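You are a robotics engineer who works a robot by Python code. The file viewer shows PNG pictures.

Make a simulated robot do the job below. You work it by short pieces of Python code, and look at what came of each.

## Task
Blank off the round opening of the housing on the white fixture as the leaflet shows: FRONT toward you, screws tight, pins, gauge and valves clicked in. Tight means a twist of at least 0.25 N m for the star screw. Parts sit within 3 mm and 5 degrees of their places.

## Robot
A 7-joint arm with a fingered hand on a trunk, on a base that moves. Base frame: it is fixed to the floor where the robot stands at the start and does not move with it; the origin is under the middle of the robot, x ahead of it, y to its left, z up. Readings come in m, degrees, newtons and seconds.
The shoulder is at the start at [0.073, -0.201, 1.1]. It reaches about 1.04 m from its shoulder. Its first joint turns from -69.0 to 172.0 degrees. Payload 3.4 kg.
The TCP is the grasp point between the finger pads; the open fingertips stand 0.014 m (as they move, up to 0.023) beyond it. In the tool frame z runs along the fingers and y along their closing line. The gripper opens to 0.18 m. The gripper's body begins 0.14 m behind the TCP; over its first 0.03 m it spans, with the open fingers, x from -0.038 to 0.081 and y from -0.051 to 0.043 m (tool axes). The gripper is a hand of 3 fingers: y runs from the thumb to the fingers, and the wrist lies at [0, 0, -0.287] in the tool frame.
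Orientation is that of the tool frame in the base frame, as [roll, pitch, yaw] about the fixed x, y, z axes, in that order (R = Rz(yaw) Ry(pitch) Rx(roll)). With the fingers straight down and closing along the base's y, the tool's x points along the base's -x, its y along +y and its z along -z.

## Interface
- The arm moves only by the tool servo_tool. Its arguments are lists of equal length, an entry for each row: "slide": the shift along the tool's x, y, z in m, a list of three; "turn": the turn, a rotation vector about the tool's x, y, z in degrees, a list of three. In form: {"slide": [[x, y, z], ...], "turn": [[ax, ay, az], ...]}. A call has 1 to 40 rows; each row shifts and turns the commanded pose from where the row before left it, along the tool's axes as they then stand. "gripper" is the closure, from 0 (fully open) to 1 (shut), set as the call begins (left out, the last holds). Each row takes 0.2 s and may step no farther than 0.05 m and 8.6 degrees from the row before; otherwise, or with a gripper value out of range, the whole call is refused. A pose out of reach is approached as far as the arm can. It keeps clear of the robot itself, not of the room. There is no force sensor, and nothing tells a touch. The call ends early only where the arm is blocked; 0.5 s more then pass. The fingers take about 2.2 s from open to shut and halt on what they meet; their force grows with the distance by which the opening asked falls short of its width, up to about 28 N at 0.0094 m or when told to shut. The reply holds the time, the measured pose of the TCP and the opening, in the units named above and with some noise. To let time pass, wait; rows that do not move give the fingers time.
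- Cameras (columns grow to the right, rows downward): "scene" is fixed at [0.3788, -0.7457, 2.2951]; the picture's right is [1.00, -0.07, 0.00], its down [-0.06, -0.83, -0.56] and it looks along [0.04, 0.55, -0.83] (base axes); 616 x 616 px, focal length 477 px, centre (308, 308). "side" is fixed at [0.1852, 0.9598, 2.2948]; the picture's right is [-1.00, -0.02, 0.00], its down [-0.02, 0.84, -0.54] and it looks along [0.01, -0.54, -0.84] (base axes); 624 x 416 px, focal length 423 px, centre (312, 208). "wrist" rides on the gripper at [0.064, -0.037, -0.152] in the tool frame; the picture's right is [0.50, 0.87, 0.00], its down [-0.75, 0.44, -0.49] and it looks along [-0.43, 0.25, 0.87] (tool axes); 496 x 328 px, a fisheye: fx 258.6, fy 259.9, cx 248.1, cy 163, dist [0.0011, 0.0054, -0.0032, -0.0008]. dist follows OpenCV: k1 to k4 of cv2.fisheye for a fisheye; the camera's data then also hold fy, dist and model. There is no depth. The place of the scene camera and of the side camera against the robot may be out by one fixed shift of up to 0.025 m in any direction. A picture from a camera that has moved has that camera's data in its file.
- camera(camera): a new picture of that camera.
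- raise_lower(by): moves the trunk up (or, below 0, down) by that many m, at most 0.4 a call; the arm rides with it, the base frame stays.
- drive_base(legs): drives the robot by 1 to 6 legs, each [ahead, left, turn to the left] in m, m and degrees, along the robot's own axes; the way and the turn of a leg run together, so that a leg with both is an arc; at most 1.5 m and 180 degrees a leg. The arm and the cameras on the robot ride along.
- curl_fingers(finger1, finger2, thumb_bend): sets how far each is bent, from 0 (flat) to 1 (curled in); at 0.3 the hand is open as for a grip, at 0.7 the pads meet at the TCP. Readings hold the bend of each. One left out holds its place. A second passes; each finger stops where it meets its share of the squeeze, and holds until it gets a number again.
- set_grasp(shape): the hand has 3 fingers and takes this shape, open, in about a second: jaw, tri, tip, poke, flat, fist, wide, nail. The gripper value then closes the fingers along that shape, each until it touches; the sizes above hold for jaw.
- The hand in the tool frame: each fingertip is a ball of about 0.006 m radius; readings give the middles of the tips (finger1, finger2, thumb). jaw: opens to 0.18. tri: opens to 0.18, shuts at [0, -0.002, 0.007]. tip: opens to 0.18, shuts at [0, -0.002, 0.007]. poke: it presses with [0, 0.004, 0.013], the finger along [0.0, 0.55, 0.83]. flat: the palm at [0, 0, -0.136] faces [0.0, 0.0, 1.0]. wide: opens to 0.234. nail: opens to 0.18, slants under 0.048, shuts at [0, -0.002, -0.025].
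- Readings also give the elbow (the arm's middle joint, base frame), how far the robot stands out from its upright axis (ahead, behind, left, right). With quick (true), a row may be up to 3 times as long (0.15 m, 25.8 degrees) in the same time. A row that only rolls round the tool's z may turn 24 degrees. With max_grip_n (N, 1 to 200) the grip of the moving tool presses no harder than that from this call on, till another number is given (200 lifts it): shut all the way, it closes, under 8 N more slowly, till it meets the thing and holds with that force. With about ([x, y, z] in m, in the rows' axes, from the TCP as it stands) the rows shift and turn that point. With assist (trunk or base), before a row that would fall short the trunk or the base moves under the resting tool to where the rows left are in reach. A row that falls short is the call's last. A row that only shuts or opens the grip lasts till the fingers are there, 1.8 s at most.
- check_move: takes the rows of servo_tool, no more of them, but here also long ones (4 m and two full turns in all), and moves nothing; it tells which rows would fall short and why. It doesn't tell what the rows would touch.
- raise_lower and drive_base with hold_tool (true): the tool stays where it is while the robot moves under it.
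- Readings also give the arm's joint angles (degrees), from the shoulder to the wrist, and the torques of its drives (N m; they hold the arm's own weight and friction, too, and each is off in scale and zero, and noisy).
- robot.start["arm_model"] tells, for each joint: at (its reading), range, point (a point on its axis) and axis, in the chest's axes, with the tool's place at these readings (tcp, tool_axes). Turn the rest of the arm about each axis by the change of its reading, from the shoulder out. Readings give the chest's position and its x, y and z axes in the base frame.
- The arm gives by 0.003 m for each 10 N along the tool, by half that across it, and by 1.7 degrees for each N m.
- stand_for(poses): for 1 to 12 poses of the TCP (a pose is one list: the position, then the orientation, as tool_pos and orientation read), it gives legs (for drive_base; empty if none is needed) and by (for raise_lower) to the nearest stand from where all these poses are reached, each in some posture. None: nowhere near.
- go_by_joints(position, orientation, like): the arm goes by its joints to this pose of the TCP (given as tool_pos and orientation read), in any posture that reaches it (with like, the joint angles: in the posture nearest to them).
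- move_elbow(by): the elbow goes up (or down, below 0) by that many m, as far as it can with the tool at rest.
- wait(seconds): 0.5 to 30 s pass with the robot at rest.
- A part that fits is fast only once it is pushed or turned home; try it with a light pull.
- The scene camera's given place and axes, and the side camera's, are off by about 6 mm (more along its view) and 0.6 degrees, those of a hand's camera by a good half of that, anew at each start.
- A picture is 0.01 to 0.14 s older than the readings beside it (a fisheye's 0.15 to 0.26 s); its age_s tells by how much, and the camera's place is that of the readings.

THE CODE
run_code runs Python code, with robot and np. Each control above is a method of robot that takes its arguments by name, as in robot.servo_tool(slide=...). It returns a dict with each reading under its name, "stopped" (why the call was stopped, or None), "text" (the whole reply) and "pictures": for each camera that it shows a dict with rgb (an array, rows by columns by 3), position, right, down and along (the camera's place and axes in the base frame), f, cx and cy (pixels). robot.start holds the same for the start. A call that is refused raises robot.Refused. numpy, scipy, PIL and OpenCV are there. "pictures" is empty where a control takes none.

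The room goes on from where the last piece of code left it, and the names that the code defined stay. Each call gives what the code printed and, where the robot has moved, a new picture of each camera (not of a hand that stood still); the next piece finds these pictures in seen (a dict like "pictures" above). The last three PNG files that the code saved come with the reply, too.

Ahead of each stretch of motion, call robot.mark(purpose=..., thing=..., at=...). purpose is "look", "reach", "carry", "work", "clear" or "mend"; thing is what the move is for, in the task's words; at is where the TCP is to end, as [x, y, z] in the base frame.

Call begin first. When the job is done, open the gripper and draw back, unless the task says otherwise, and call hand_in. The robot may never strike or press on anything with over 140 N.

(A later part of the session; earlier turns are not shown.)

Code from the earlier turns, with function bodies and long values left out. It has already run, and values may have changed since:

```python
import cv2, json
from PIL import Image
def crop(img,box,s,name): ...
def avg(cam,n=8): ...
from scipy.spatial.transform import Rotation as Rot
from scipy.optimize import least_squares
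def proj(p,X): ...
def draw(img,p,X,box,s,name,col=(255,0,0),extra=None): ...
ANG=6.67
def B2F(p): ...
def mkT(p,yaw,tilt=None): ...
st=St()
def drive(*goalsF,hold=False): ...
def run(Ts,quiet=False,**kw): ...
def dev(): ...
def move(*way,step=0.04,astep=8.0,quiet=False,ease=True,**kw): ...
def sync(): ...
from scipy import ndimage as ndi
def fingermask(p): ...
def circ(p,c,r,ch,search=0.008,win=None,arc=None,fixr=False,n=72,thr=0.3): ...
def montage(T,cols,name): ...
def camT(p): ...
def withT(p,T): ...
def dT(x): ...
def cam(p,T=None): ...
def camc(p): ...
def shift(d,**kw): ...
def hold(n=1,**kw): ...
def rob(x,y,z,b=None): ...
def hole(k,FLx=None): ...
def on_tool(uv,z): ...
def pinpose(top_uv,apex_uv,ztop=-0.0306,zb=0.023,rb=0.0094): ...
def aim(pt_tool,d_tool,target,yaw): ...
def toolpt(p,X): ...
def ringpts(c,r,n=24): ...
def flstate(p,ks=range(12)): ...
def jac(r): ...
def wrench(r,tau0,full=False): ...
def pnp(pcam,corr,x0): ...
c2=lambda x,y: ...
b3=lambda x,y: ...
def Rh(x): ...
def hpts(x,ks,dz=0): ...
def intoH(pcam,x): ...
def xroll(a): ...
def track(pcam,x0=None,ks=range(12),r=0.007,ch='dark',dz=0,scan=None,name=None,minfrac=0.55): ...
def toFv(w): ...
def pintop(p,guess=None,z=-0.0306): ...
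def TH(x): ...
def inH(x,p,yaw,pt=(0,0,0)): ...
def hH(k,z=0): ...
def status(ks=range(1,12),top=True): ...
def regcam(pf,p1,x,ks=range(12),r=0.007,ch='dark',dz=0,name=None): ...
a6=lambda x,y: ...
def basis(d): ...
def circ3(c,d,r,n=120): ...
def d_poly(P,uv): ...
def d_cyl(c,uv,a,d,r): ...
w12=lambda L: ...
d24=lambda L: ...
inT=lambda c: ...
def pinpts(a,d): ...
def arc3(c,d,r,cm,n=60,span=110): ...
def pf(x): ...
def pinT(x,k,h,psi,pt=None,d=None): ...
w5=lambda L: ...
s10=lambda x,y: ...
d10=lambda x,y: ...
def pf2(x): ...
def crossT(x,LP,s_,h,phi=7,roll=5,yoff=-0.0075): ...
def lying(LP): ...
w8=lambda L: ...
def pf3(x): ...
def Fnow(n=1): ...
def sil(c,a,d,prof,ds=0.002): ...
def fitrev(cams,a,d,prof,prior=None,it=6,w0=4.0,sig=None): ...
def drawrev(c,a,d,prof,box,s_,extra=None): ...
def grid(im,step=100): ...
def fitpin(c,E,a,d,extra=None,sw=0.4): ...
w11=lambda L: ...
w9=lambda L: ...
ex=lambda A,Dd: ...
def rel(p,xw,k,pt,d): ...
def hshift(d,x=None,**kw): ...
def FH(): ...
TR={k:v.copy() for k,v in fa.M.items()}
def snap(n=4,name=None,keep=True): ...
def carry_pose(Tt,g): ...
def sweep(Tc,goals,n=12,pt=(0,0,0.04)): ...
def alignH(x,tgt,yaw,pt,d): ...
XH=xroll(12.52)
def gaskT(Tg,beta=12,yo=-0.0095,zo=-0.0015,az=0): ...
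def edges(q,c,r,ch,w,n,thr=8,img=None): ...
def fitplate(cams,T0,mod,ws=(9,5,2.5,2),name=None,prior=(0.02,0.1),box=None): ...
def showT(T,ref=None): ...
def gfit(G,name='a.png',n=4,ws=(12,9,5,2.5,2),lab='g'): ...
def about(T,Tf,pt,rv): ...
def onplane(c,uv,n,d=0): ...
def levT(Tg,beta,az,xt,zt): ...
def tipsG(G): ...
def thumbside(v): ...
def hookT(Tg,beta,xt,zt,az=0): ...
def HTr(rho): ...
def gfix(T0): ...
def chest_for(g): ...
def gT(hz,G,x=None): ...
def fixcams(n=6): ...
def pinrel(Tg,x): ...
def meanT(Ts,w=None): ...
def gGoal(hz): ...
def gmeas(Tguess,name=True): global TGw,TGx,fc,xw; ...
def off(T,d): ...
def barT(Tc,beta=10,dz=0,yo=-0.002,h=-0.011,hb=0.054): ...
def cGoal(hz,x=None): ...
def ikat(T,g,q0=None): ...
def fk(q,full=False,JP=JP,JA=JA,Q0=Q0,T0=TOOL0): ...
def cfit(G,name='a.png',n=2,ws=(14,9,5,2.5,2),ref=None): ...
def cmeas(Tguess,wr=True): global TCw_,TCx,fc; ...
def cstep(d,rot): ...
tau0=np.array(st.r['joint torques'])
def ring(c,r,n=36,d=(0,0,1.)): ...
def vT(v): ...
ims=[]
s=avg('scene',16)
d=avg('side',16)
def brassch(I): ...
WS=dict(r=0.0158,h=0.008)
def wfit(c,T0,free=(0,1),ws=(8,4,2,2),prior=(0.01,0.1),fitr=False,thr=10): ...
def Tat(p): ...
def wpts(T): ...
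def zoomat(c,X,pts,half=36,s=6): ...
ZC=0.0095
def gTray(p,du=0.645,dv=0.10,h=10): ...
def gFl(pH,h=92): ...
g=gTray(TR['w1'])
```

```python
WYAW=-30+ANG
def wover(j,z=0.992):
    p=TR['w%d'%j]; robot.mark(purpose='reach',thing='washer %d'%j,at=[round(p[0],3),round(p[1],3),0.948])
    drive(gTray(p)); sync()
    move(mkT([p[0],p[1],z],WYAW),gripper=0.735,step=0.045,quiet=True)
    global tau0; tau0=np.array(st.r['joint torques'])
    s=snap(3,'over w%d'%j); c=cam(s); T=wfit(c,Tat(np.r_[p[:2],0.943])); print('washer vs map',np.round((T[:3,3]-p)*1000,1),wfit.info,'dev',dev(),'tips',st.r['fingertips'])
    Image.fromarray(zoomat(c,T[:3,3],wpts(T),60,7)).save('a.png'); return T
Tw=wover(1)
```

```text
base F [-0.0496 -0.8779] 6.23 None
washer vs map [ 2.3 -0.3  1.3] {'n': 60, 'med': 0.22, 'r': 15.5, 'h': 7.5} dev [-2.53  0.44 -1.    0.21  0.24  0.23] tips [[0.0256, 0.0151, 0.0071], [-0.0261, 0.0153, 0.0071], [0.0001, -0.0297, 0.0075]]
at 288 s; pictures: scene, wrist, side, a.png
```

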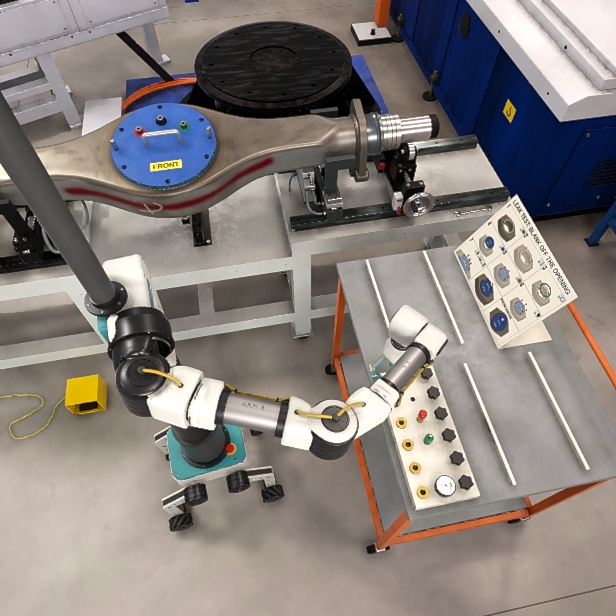

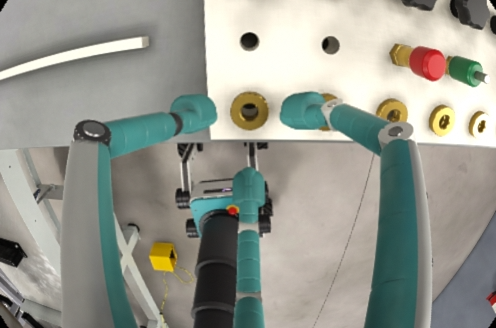

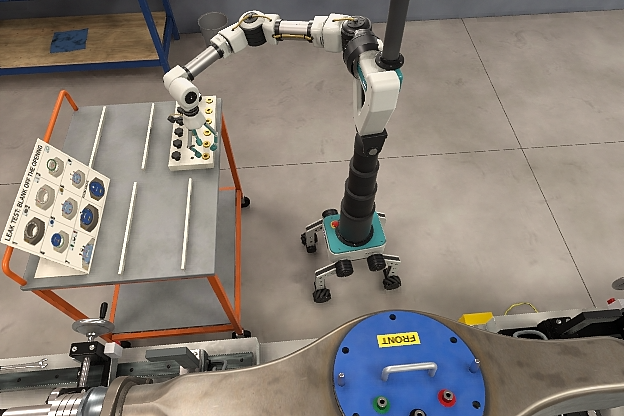

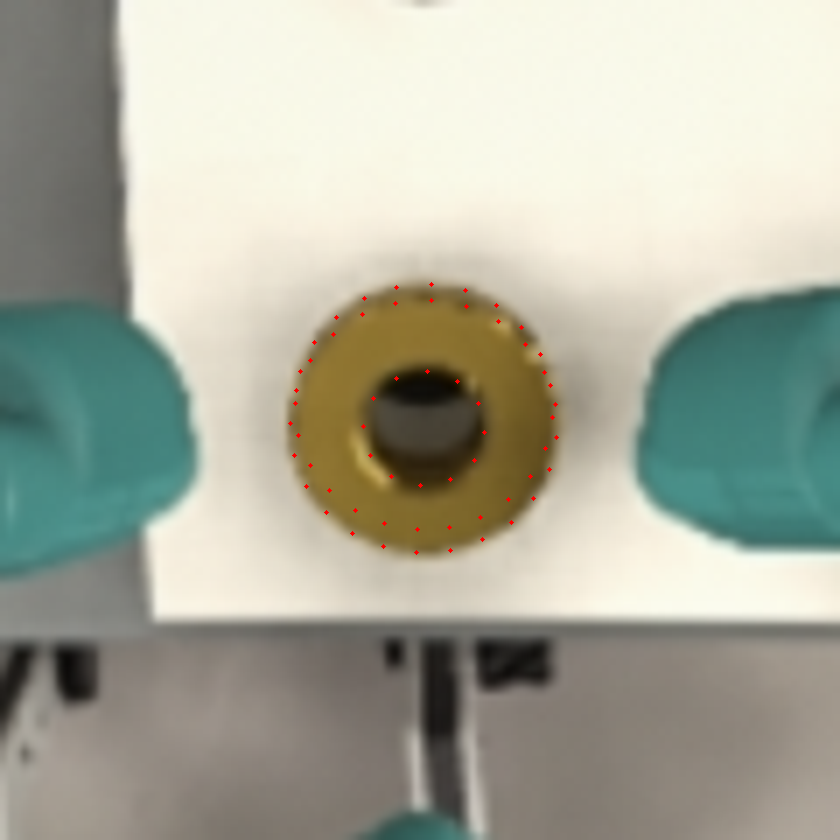

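```python
def FB(): return wrench(st.r,tau0)[0]
move(mkT([Tw[0,3],Tw[1,3],0.952],WYAW),step=0.02,quiet=True); print(FB().round(1),dev(),st.r['fingertips'])
for i in range(5):
    shift([0,0,-0.0015],quiet=True); F=FB(); print(st.T[2,3].round(4),F.round(1),dev()[:3],st.r['fingertips'])
    if F[2]>2.0: break
s=snap(3,'at w1'); c=cam(s); T=wfit(c,Tw,fitr=True); print(np.round((T[:3,3]-Tw[:3,3])*1000,1),wfit.info,toolpt(s,T[:3,3]))
Image.fromarray(zoomat(c,T[:3,3],wpts(T),60,7)).save('a.png')
```

```text
[0.3 0.1 0.7] [-0.74  1.28 -0.2   0.21  0.24  0.23] [[0.0256, 0.0151, 0.0071], [-0.0261, 0.0153, 0.0071], [0.0001, -0.0297, 0.0075]]
0.9505 [ 0.5 -0.2  1.1] [ 0.36 -1.32 -0.9 ] [[0.0256, 0.0151, 0.0071], [-0.0261, 0.0153, 0.0071], [0.0001, -0.0297, 0.0075]]
0.949 [ 0.4 -0.3  0.5] [ 0.86 -1.12  0.2 ] [[0.0256, 0.0151, 0.0071], [-0.0261, 0.0153, 0.0071], [0.0001, -0.0297, 0.0075]]
0.9475 [0.1 0.2 0.5] [-0.44  0.18 -0.7 ] [[0.0256, 0.0151, 0.0071], [-0.0261, 0.0153, 0.0071], [0.0001, -0.0297, 0.0075]]
0.946 [ 0.1 -0.5  2.8] [-0.34  1.28 -0.9 ] [[0.0256, 0.0151, 0.0071], [-0.0261, 0.0153, 0.0071], [0.0001, -0.0297, 0.0075]]
[-1.6 -0.1  0. ] {'n': 60, 'med': 0.09, 'r': np.float64(15.52), 'h': np.float64(7.78)} [-0.0014  0.0008  0.003 ]
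at 291 s; pictures: scene, wrist, side, a.png
```

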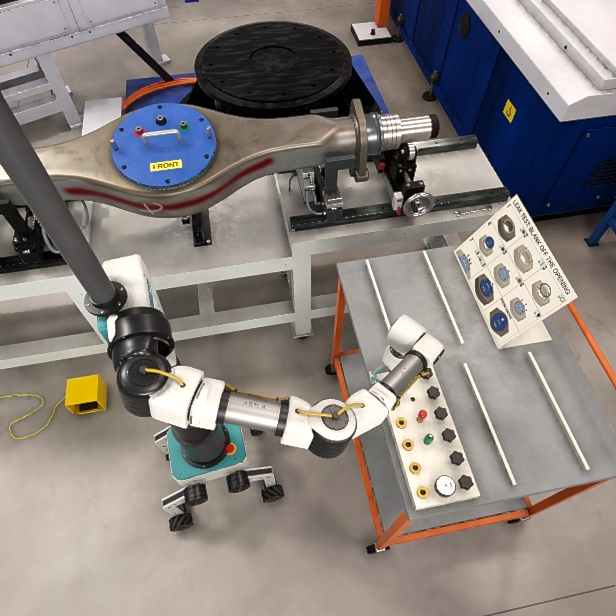

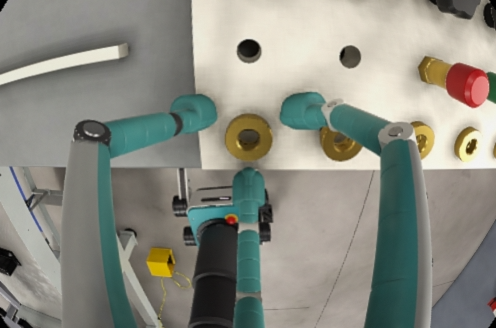

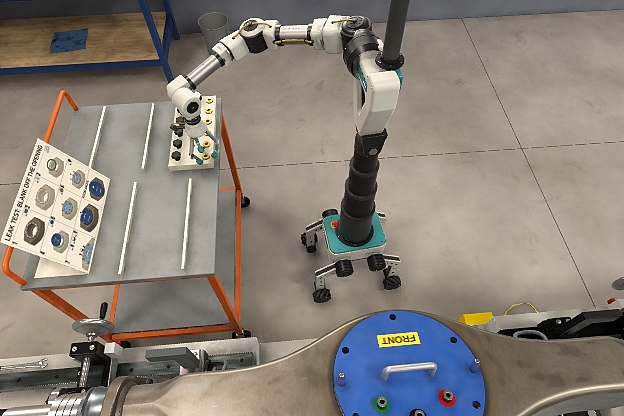

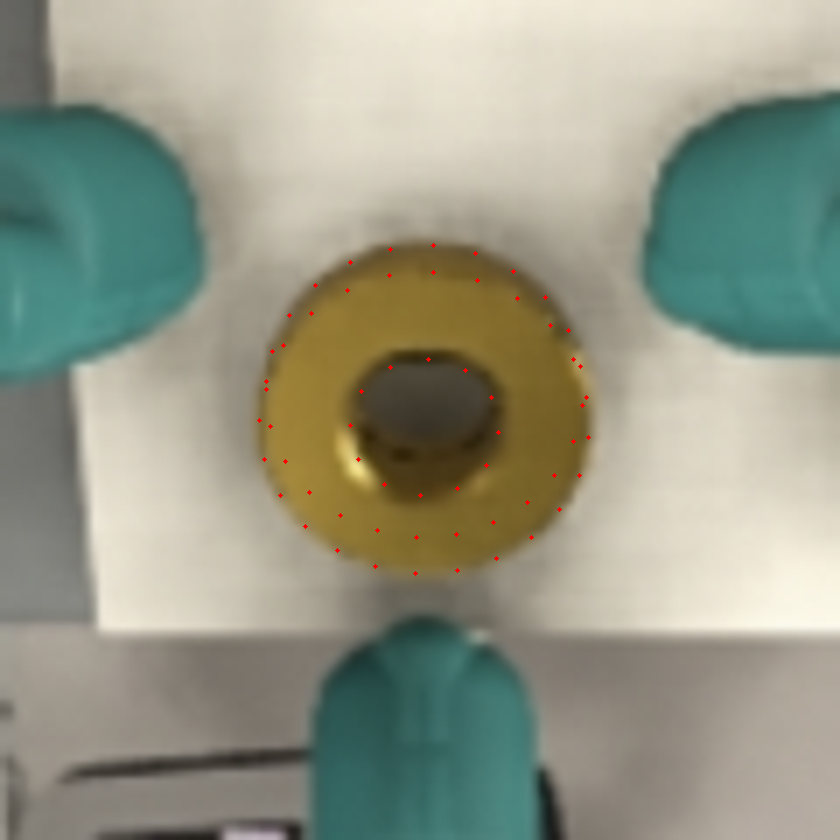

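```python
hold(1,gripper=1.0,max_grip_n=6,quiet=True); print(st.r['grip_width'],st.r['bend'],st.r['fingertips'],FB().round(1))
s=snap(3,'grip w1'); c=cam(s); T1=wfit(c,T); print(np.round((T1[:3,3]-T[:3,3])*1000,1),wfit.info,toolpt(s,T1[:3,3]))
im1=zoomat(c,T1[:3,3],wpts(T1),60,6); GW=np.linalg.inv(s['T'])@T1
Image.fromarray(im1).save('a.png')
```

```text
0.0299 [0.65, 0.62, 0.64] [[0.0159, 0.0107, 0.0077], [-0.0215, 0.0121, 0.0061], [0.0, -0.0189, 0.0068]] [2.7 1.1 1.4]
[-1.5 -0.8  0. ] {'n': 47, 'med': 0.1, 'r': 15.5, 'h': 7.5} [-0.0025  0.0021  0.003 ]
at 293 s; pictures: scene, wrist, side, a.png
```

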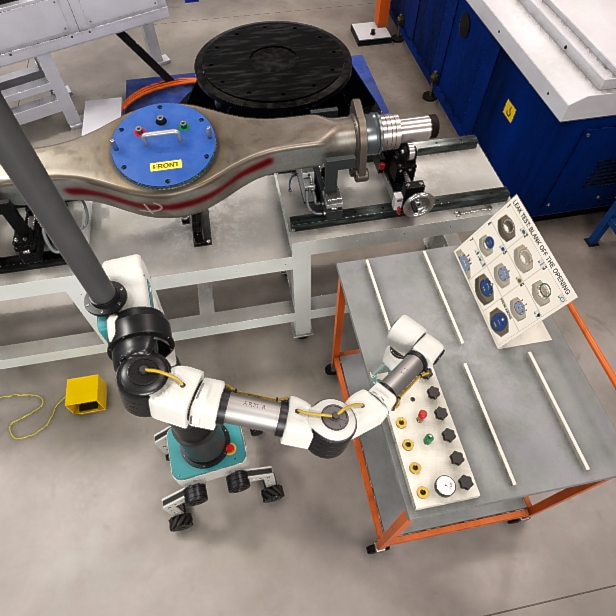

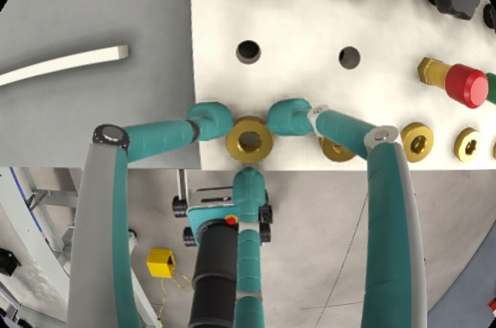

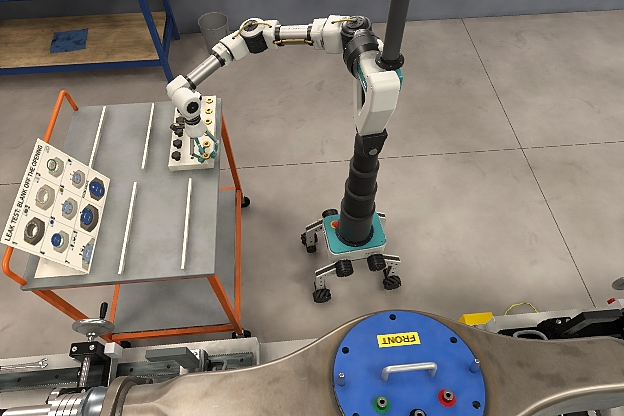

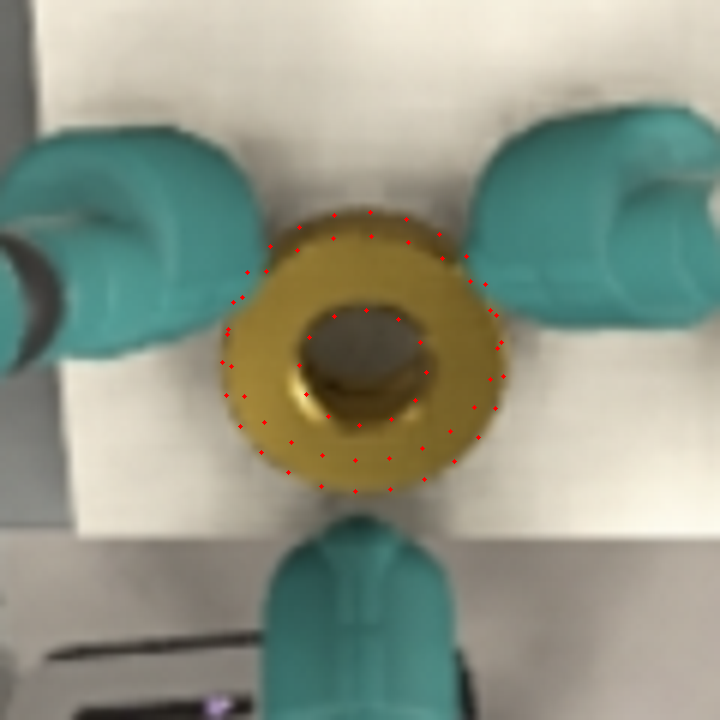

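```python
def ballpts(s,c,tips,r=0.006):
    out=[]
    for t in tips:
        X=(s['T']@np.r_[t,1])[:3]; d=X-c['position']; out.append(circ3(X,d/np.linalg.norm(d),r,16))
    return np.vstack(out)
ims=[]
for s_ in st.views[-2:]:
    c_=cam(s_); ims.append(draw(s_['rgb'],c_,ballpts(s_,c_,s_['rd']['fingertips']),(168,80,328,260),5,None))
montage(ims,2,'a.png')
```

```text
at 293 s; pictures: a.png
```

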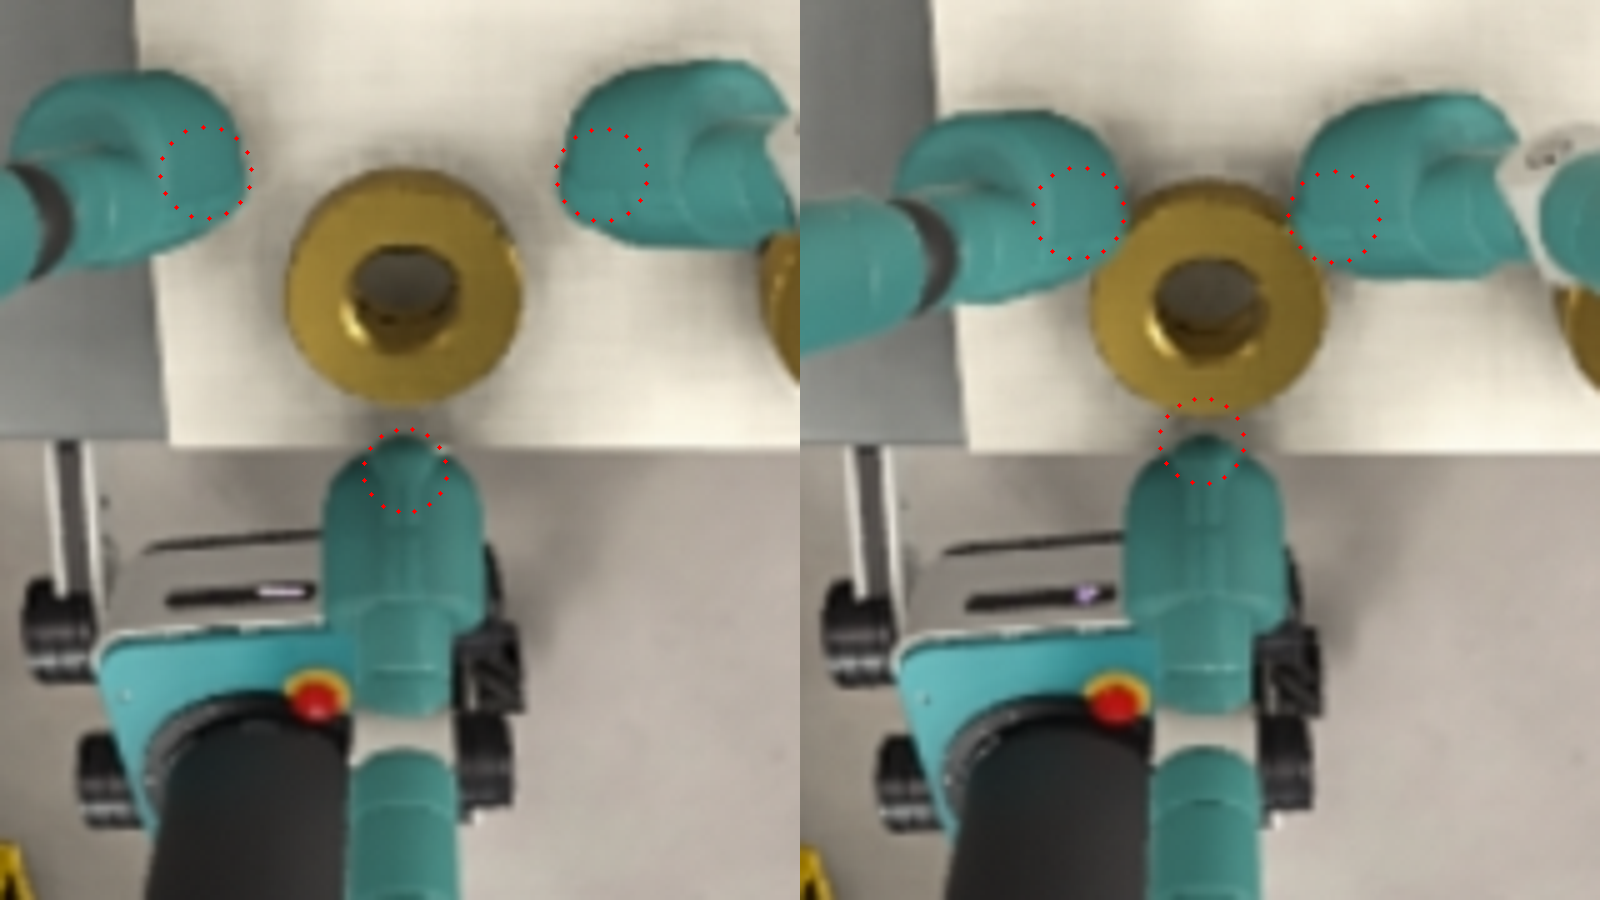

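```python
st.r=robot.wait(seconds=0.5); print(st.r['grip_width'],st.r['bend'],st.r['fingertips'],FB().round(1))
s=snap(3,'grip w1'); c=cam(s)
Image.fromarray(draw(s['rgb'],c,ballpts(s,c,s['rd']['fingertips']),(168,80,328,260),5,None)).save('a.png')
```

```text
0.0293 [0.65, 0.62, 0.65] [[0.0161, 0.0097, 0.0058], [-0.0215, 0.0121, 0.0061], [0.0004, -0.0175, 0.0069]] [3.3 1.9 0.7]
at 293 s; pictures: scene, wrist, side, a.png
```

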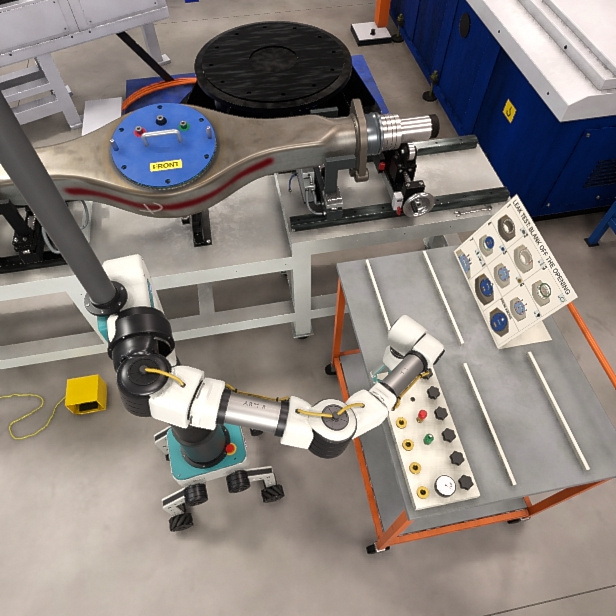

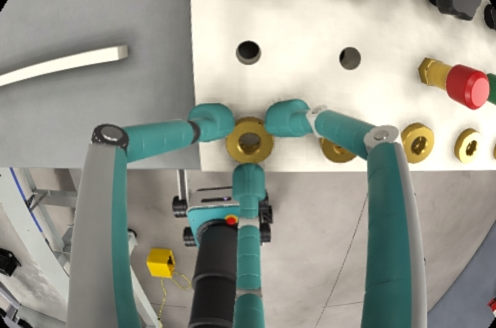

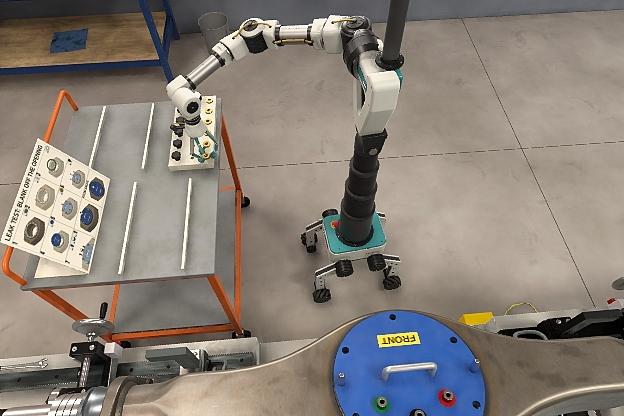

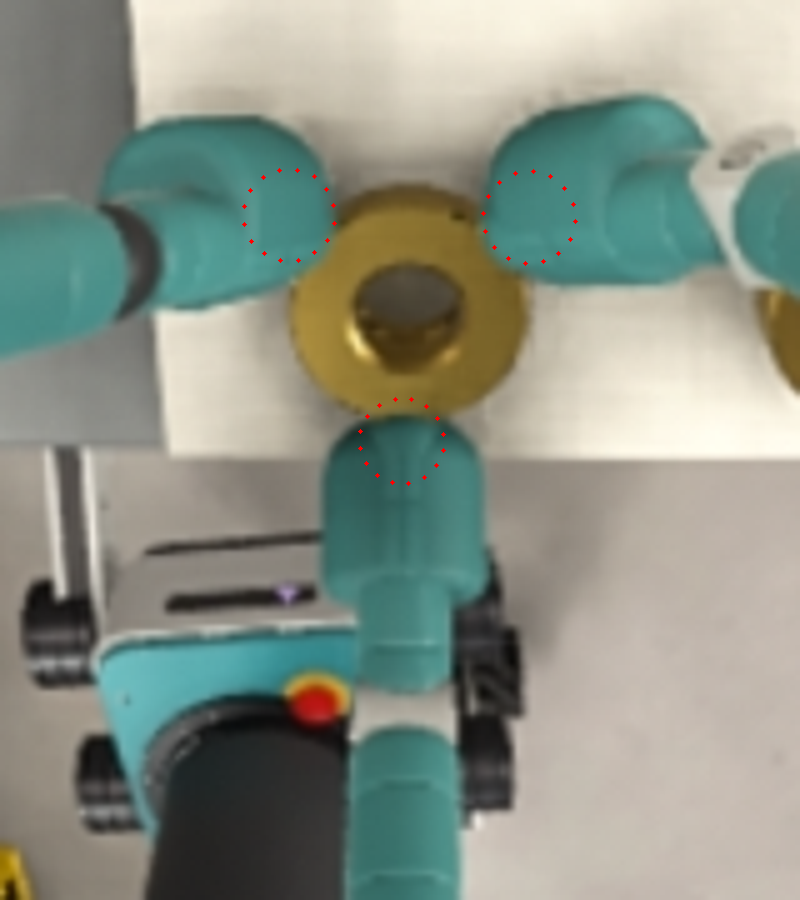

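```python
robot.mark(purpose='carry',thing='washer 1',at=(TH(XH)@np.r_[hH(11,ZC+0.012),1])[:3].round(3).tolist())
T0=off(st.T,[-0.002,-0.001,0.003])
run([T0]+[off(T0,[0,0,0.008*i]) for i in range(1,5)],quiet=True); print(st.r['grip_width'],st.r['bend'],st.r['fingertips'],FB().round(1))
s=snap(3,'w1 lifted'); c=cam(s); T1=wfit(c,s['T']@GW,free=(0,1,3,4)); 
if T1 is not None:
    G1=np.linalg.inv(s['T'])@T1; showT(G1,GW); print(G1[:3,3],G1[:3,2],wfit.info)
    montage([zoomat(c,T1[:3,3],wpts(T1),50,8),zoomat(c,T1[:3,3],None,50,8)],2,'a.png')
```

```text
0.0269 [0.66, 0.63, 0.65] [[0.014, 0.0082, 0.0063], [-0.0205, 0.0113, 0.0056], [-0.0004, -0.0149, 0.0059]] [ 0.7  0.6 -1.8]
   [-1.6 -0.1  0. ] mm [  2.69 -12.85   0.16] deg
[-0.004   0.0028  0.003 ] [-0.1894  0.1286 -0.9734] {'n': 34, 'med': 0.11, 'r': 15.5, 'h': 7.5}
at 295 s; pictures: scene, wrist, side, a.png
```

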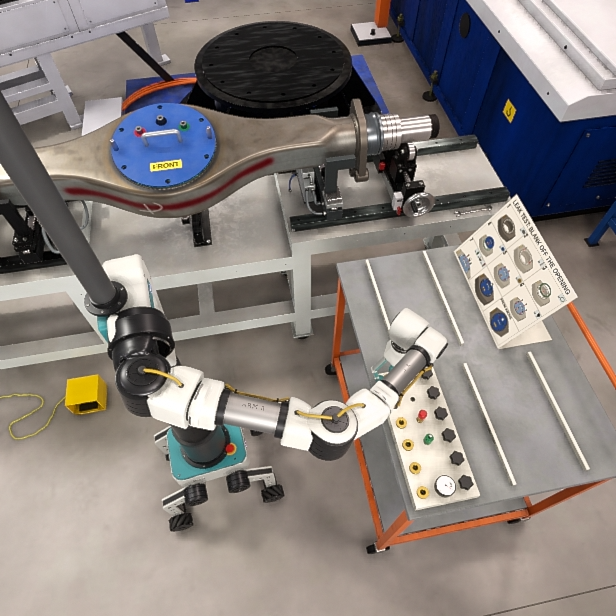

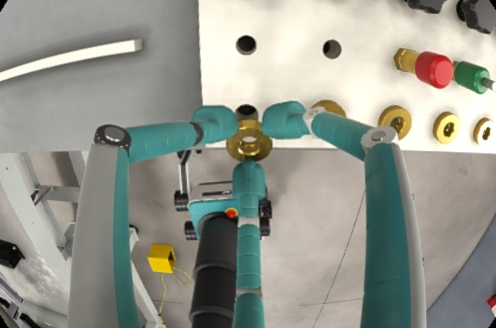

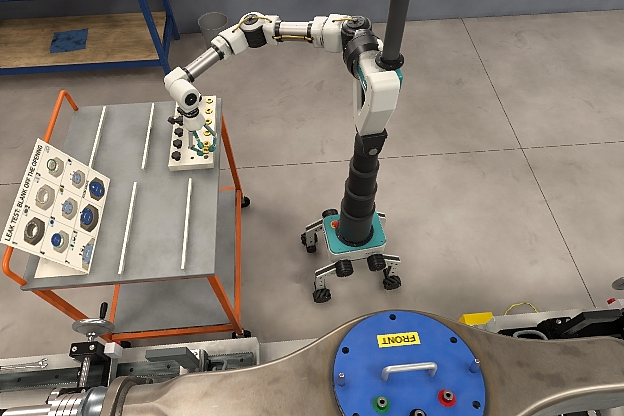

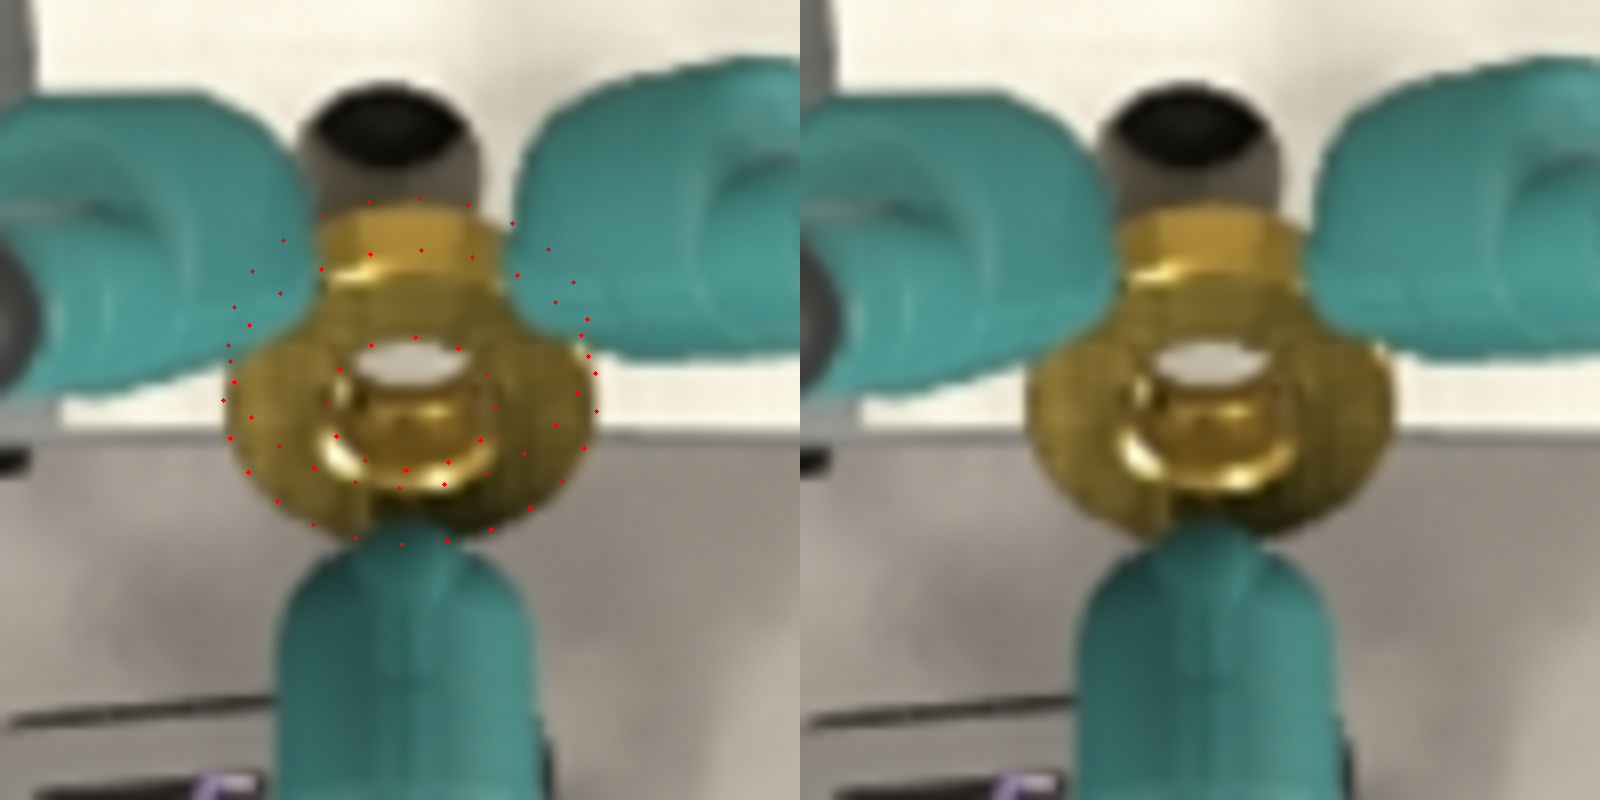

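```python
o=circ(c,np.r_[TR['w1'][:2],0.935],0.009,'dark',search=0,win=0.003,arc=(-80,90)); print(o['c'],o['r'],o['rms'],o['frac'],'tool',st.T[:3,3],'washer was',T[:3,3],Tw[:3,3])
Image.fromarray(zoomat(c,o['c'],np.vstack([o['E'],ring(o['c'],o['r'],12)]),40,9)).save('a.png')
T2=wfit(c,T1,free=(0,1,2,3,4),prior=(0.01,0.3)); G2=np.linalg.inv(s['T'])@T2; print(G2[:3,3],G2[:3,2],wfit.info)
```

```text
[ 0.6505 -0.167   0.935 ] 0.009810017947360639 0.09556521487720902 0.7916666666666666 tool [ 0.6507 -0.169   0.981 ] washer was [ 0.6511 -0.1681  0.943 ] [ 0.6527 -0.168   0.943 ]
[-0.0044  0.003   0.0043] [-0.1684  0.1092 -0.9796] {'n': 34, 'med': 0.15, 'r': 15.5, 'h': 7.5}
at 295 s; pictures: a.png
```

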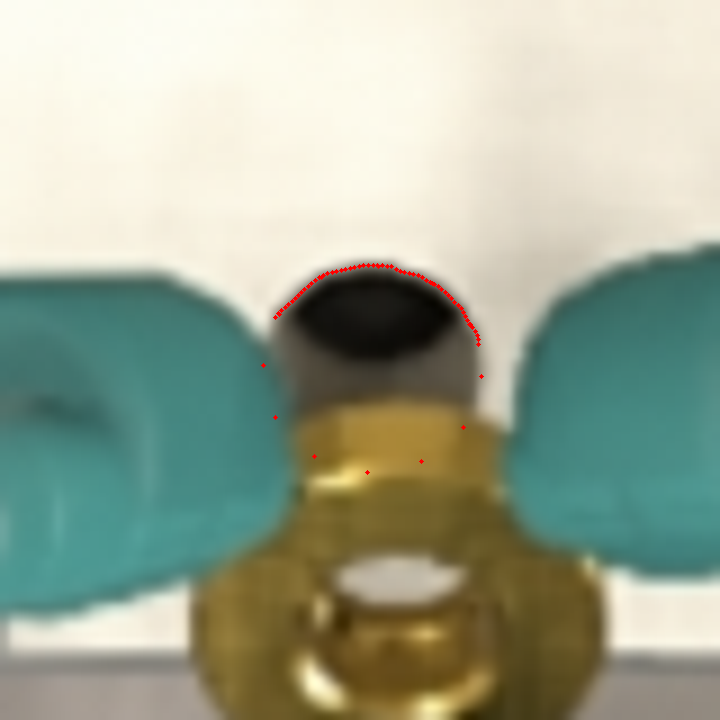

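```python
robot.mark(purpose='mend',thing='washer 1',at=[0.653,-0.167,0.949])
move(mkT([0.6532,-0.1668,0.957],WYAW),mkT([0.6530,-0.1668,0.9495],WYAW),step=0.008,quiet=True); print(FB().round(1),st.r['fingertips'])
s=snap(2,'w1 down'); c=cam(s); im1=zoomat(c,np.r_[0.651,-0.167,0.943],None,50,8)
hold(2,gripper=0.785,quiet=True); print(FB().round(1),st.r['fingertips'])
s=snap(3,'w1 loose'); c=cam(s); T=wfit(c,Tat([0.651,-0.167,0.943])); print(T[:3,3],wfit.info,toolpt(s,T[:3,3]))
montage([im1,zoomat(c,T[:3,3],wpts(T),50,8)],2,'a.png')
```

```text
[0.9 0.1 5.2] [[0.0143, 0.0091, 0.0064], [-0.0201, 0.0104, 0.0045], [-0.0004, -0.0149, 0.0059]]
[ 0.4  0.2 -0.6] [[0.0222, 0.0125, 0.007], [-0.0213, 0.0133, 0.0069], [-0.0005, -0.0259, 0.0062]]
[ 0.6482 -0.1663  0.943 ] {'n': 60, 'med': 0.36, 'r': 15.5, 'h': 7.5} [-0.0046  0.0014  0.0065]
at 299 s; pictures: scene, wrist, side, a.png
```

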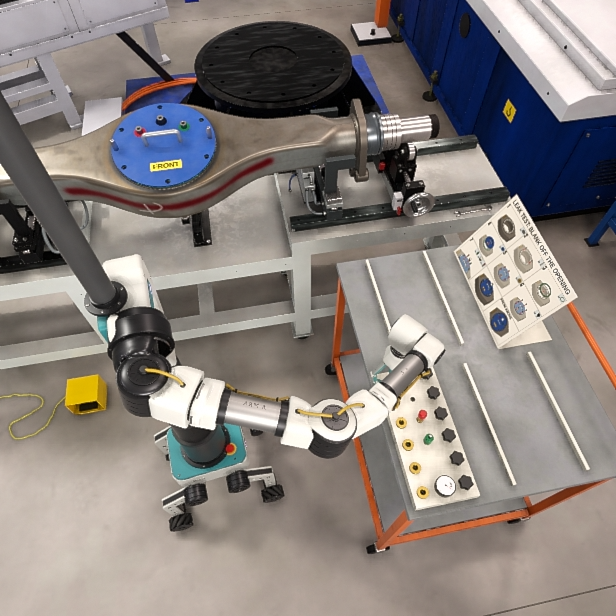

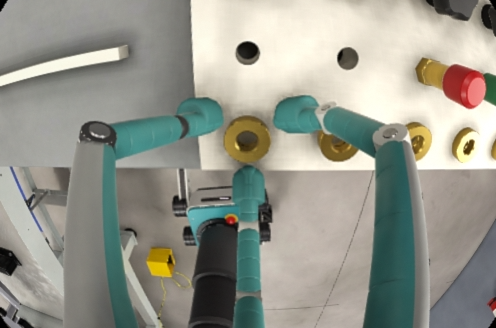

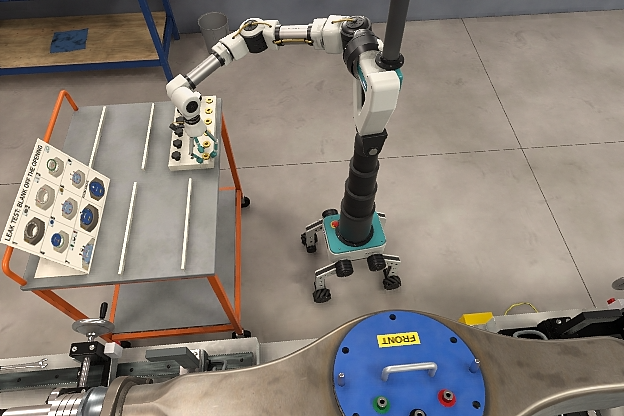

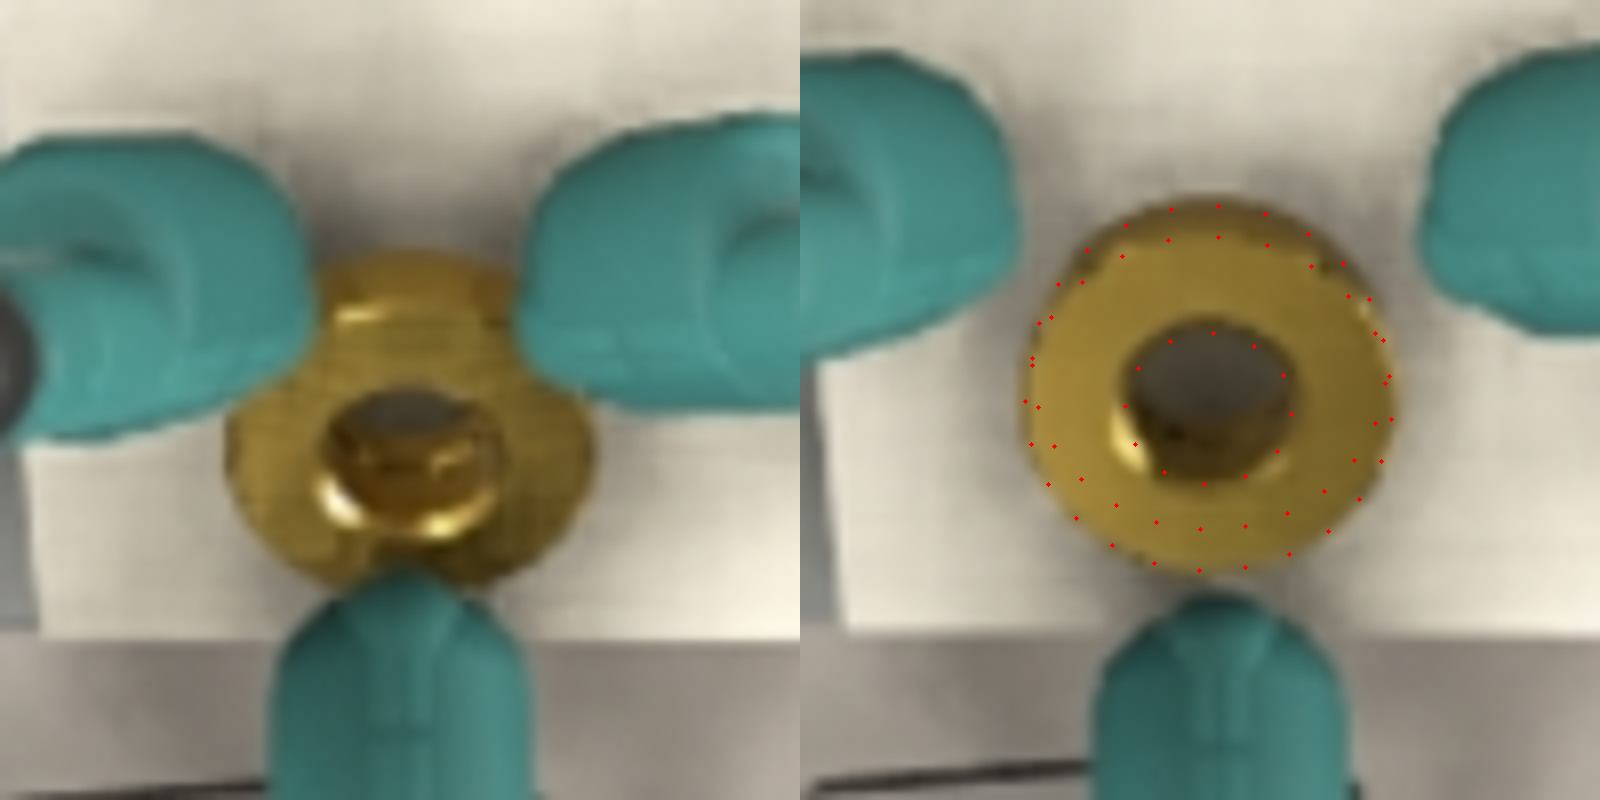

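```python
def wtool(s,T0,free=(0,1,2)):
    c=cam(s); T=wfit(c,T0,free=free,prior=(0.02,0.3)); return T,np.linalg.inv(s['T'])@T
for v in st.views[-7:]:
    T_,G_=wtool(v,Tat([0.651,-0.167,0.943])); print(v['name'],v['T'][2,3].round(4),np.round(T_[:3,3],4),np.round(G_[:3,3]*1000,1),wfit.info)
for v in (st.views[-7],st.views[-6],st.views[-1]):
    c=cam(v); print([np.round(circ(c,np.r_[TR[k][:2],0.935],0.007,'dark',search=0.004)['c'],4) for k in ('p1','p2')])
```

```text
over w1 0.992 [ 0.6517 -0.1681  0.9403] [ 1.6  0.  51.7] {'n': 60, 'med': 0.11, 'r': 15.5, 'h': 7.5}
at w1 0.946 [ 0.6514 -0.1681  0.9434] [-1.2  0.6  2.6] {'n': 60, 'med': 0.08, 'r': 15.5, 'h': 7.5}
grip w1 0.946 [ 0.6499 -0.1689  0.9437] [-2.2  1.9  2.3] {'n': 47, 'med': 0.1, 'r': 15.5, 'h': 7.5}
grip w1 0.946 [ 0.6498 -0.1689  0.9452] [-2.3  2.   0.8] {'n': 37, 'med': 0.09, 'r': 15.5, 'h': 7.5}
wfit: too few edges
Traceback (most recent call last):
  File "code167", line 4, in <module>
    T_,G_=wtool(v,Tat([0.651,-0.167,0.943])); print(v['name'],v['T'][2,3].round(4),np.round(T_[:3,3],4),np.round(G_[:3,3]*1000,1),wfit.info)
          ~~~~~^^^^^^^^^^^^^^^^^^^^^^^^^^^^^
  File "code167", line 2, in wtool
    c=cam(s); T=wfit(c,T0,free=free,prior=(0.02,0.3)); return T,np.linalg.inv(s['T'])@T
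                                                                ~~~~~~~~~~~~~~~~~~~~~^~
ValueError: matmul: Input operand 1 does not have enough dimensions (has 0, gufunc core with signature (n?,k),(k,m?)->(n?,m?) requires 1)
at 299 s; pictures: none, as the robot has not moved
```

```python
v=st.views[-1]; T_,G_=wtool(v,Tat([0.651,-0.167,0.943])); print(v['name'],v['T'][2,3].round(4),np.round(T_[:3,3],4),np.round(G_[:3,3]*1000,1),wfit.info)
for v in (st.views[-7],st.views[-6],st.views[-1]):
    c=cam(v); print([np.round(circ(c,np.r_[TR[k][:2],0.935],0.007,'dark',search=0.004)['c'],4) for k in ('p1','p2')])
for v in (st.views[-7],st.views[-6],st.views[-1]):
    for k in ('w3','w4'):
        T_,G_=wtool(v,Tat(np.r_[TR[k][:2],0.943])); print(k,np.round((T_[:3,3]-TR[k])*1000,1),wfit.info)
```

```text
w1 loose 0.9495 [ 0.6495 -0.166   0.9457] [-3.5  0.7  3.9] {'n': 60, 'med': 0.16, 'r': 15.5, 'h': 7.5}
[array([ 0.7087, -0.1613,  0.935 ]), array([ 0.7167, -0.2262,  0.935 ])]
[array([ 0.7074, -0.1617,  0.935 ]), array([ 0.715 , -0.2266,  0.935 ])]
[array([ 0.7059, -0.1598,  0.935 ]), array([ 0.7136, -0.2253,  0.935 ])]
w3 [ 2.5 -0.6 -0. ] {'n': 34, 'med': 0.07, 'r': 15.5, 'h': 7.5}
w4 [-10.1 -54.7 -60.5] {'n': 48, 'med': 0.33, 'r': 15.5, 'h': 7.5}
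w3 [1.  0.1 1.7] {'n': 31, 'med': 0.07, 'r': 15.5, 'h': 7.5}
w4 [-13.  -51.9 -44.1] {'n': 44, 'med': 0.22, 'r': 15.5, 'h': 7.5}
w3 [-0.4  1.5  2.7] {'n': 34, 'med': 0.07, 'r': 15.5, 'h': 7.5}
w4 [-14.2 -49.6 -43.1] {'n': 45, 'med': 0.23, 'r': 15.5, 'h': 7.5}
at 299 s; pictures: none, as the robot has not moved
```

```python
robot.mark(purpose='reach',thing='washer 1',at=[0.65,-0.166,0.945])
move(mkT([0.6497,-0.1662,0.9485],WYAW),mkT([0.6497,-0.1662,0.9452],WYAW),step=0.004,quiet=True); print(FB().round(1),st.r['fingertips'],dev())
s=snap(3,'at w1'); T_,G_=wtool(s,Tat([0.650,-0.166,0.943])); print(np.round(T_[:3,3],4),np.round(G_[:3,3]*1000,1),wfit.info)
c=cam(s); Image.fromarray(zoomat(c,T_[:3,3],np.vstack([wpts(T_),ballpts(s,c,st.r['fingertips'])]),50,8)).save('a.png')
```

```text
[ 0.6 -0.4  4.6] [[0.0222, 0.0125, 0.007], [-0.0213, 0.0133, 0.0069], [-0.0005, -0.0259, 0.0062]] [-0.1  -1.3   1.1   0.21  0.24  0.23]
[ 0.6495 -0.1665  0.9435] [-0.   0.3  1.7] {'n': 58, 'med': 0.16, 'r': 15.5, 'h': 7.5}
at 300 s; pictures: scene, wrist, side, a.png
```

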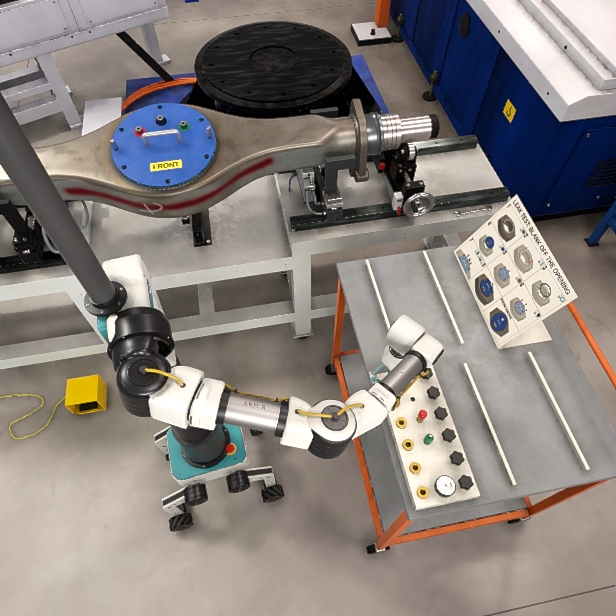

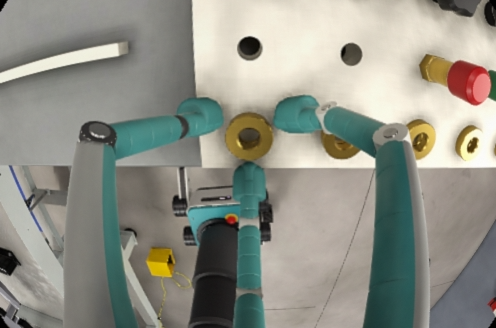

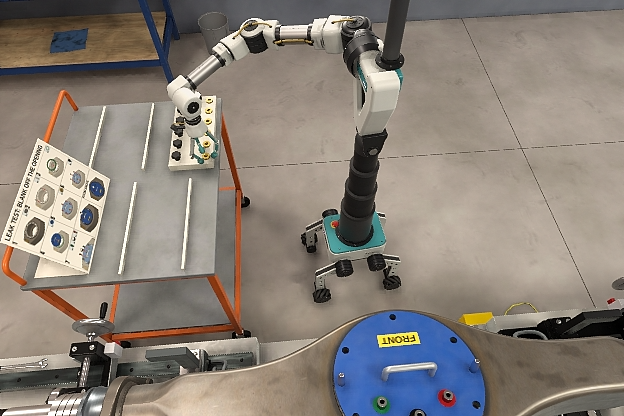

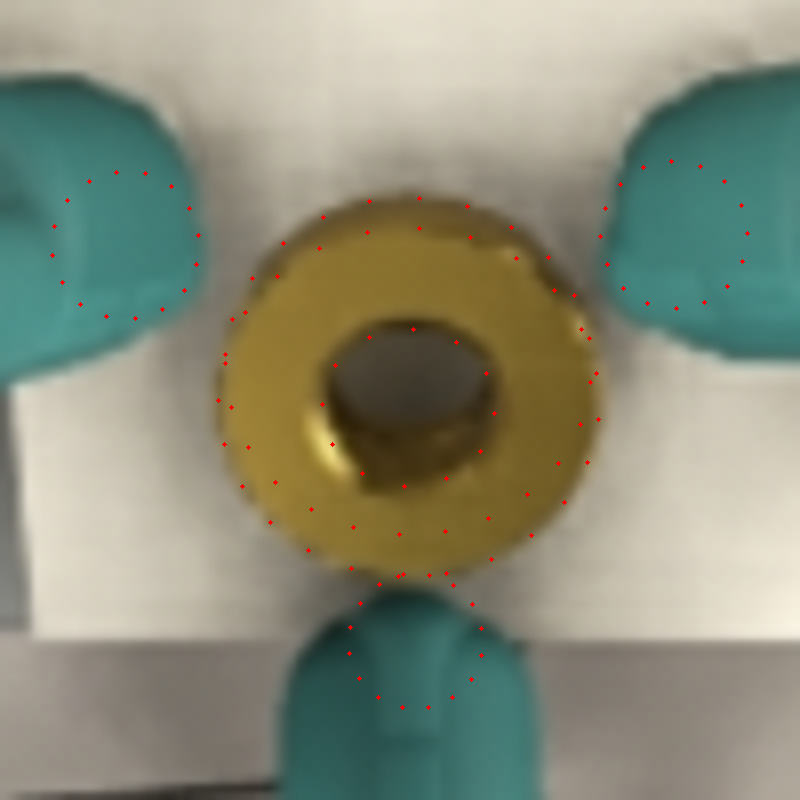

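```python
hold(2,gripper=1.0,max_grip_n=5,quiet=True); print(st.r['time_s'],st.r['grip_width'],st.r['bend'],st.r['fingertips'],FB().round(1))
s=snap(3,'grip w1'); T1,G1=wtool(s,T_,free=(0,1,2,3,4)); print(np.round(G1[:3,3]*1000,1),G1[:3,2].round(3),wfit.info)
c=cam(s); montage([zoomat(c,T1[:3,3],np.vstack([wpts(T1),ballpts(s,c,st.r['fingertips'])]),50,8),zoomat(c,T1[:3,3],None,50,8)],2,'a.png')
```

```text
300.8 0.0298 [0.64, 0.64, 0.64] [[0.0177, 0.0111, 0.0062], [-0.0181, 0.0108, 0.0074], [0.0003, -0.0188, 0.0069]] [ 0.5 -0.3  3.8]
[0.3 0.6 1. ] [ 0.015  0.024 -1.   ] {'n': 39, 'med': 0.1, 'r': 15.5, 'h': 7.5}
at 301 s; pictures: scene, wrist, side, a.png
```

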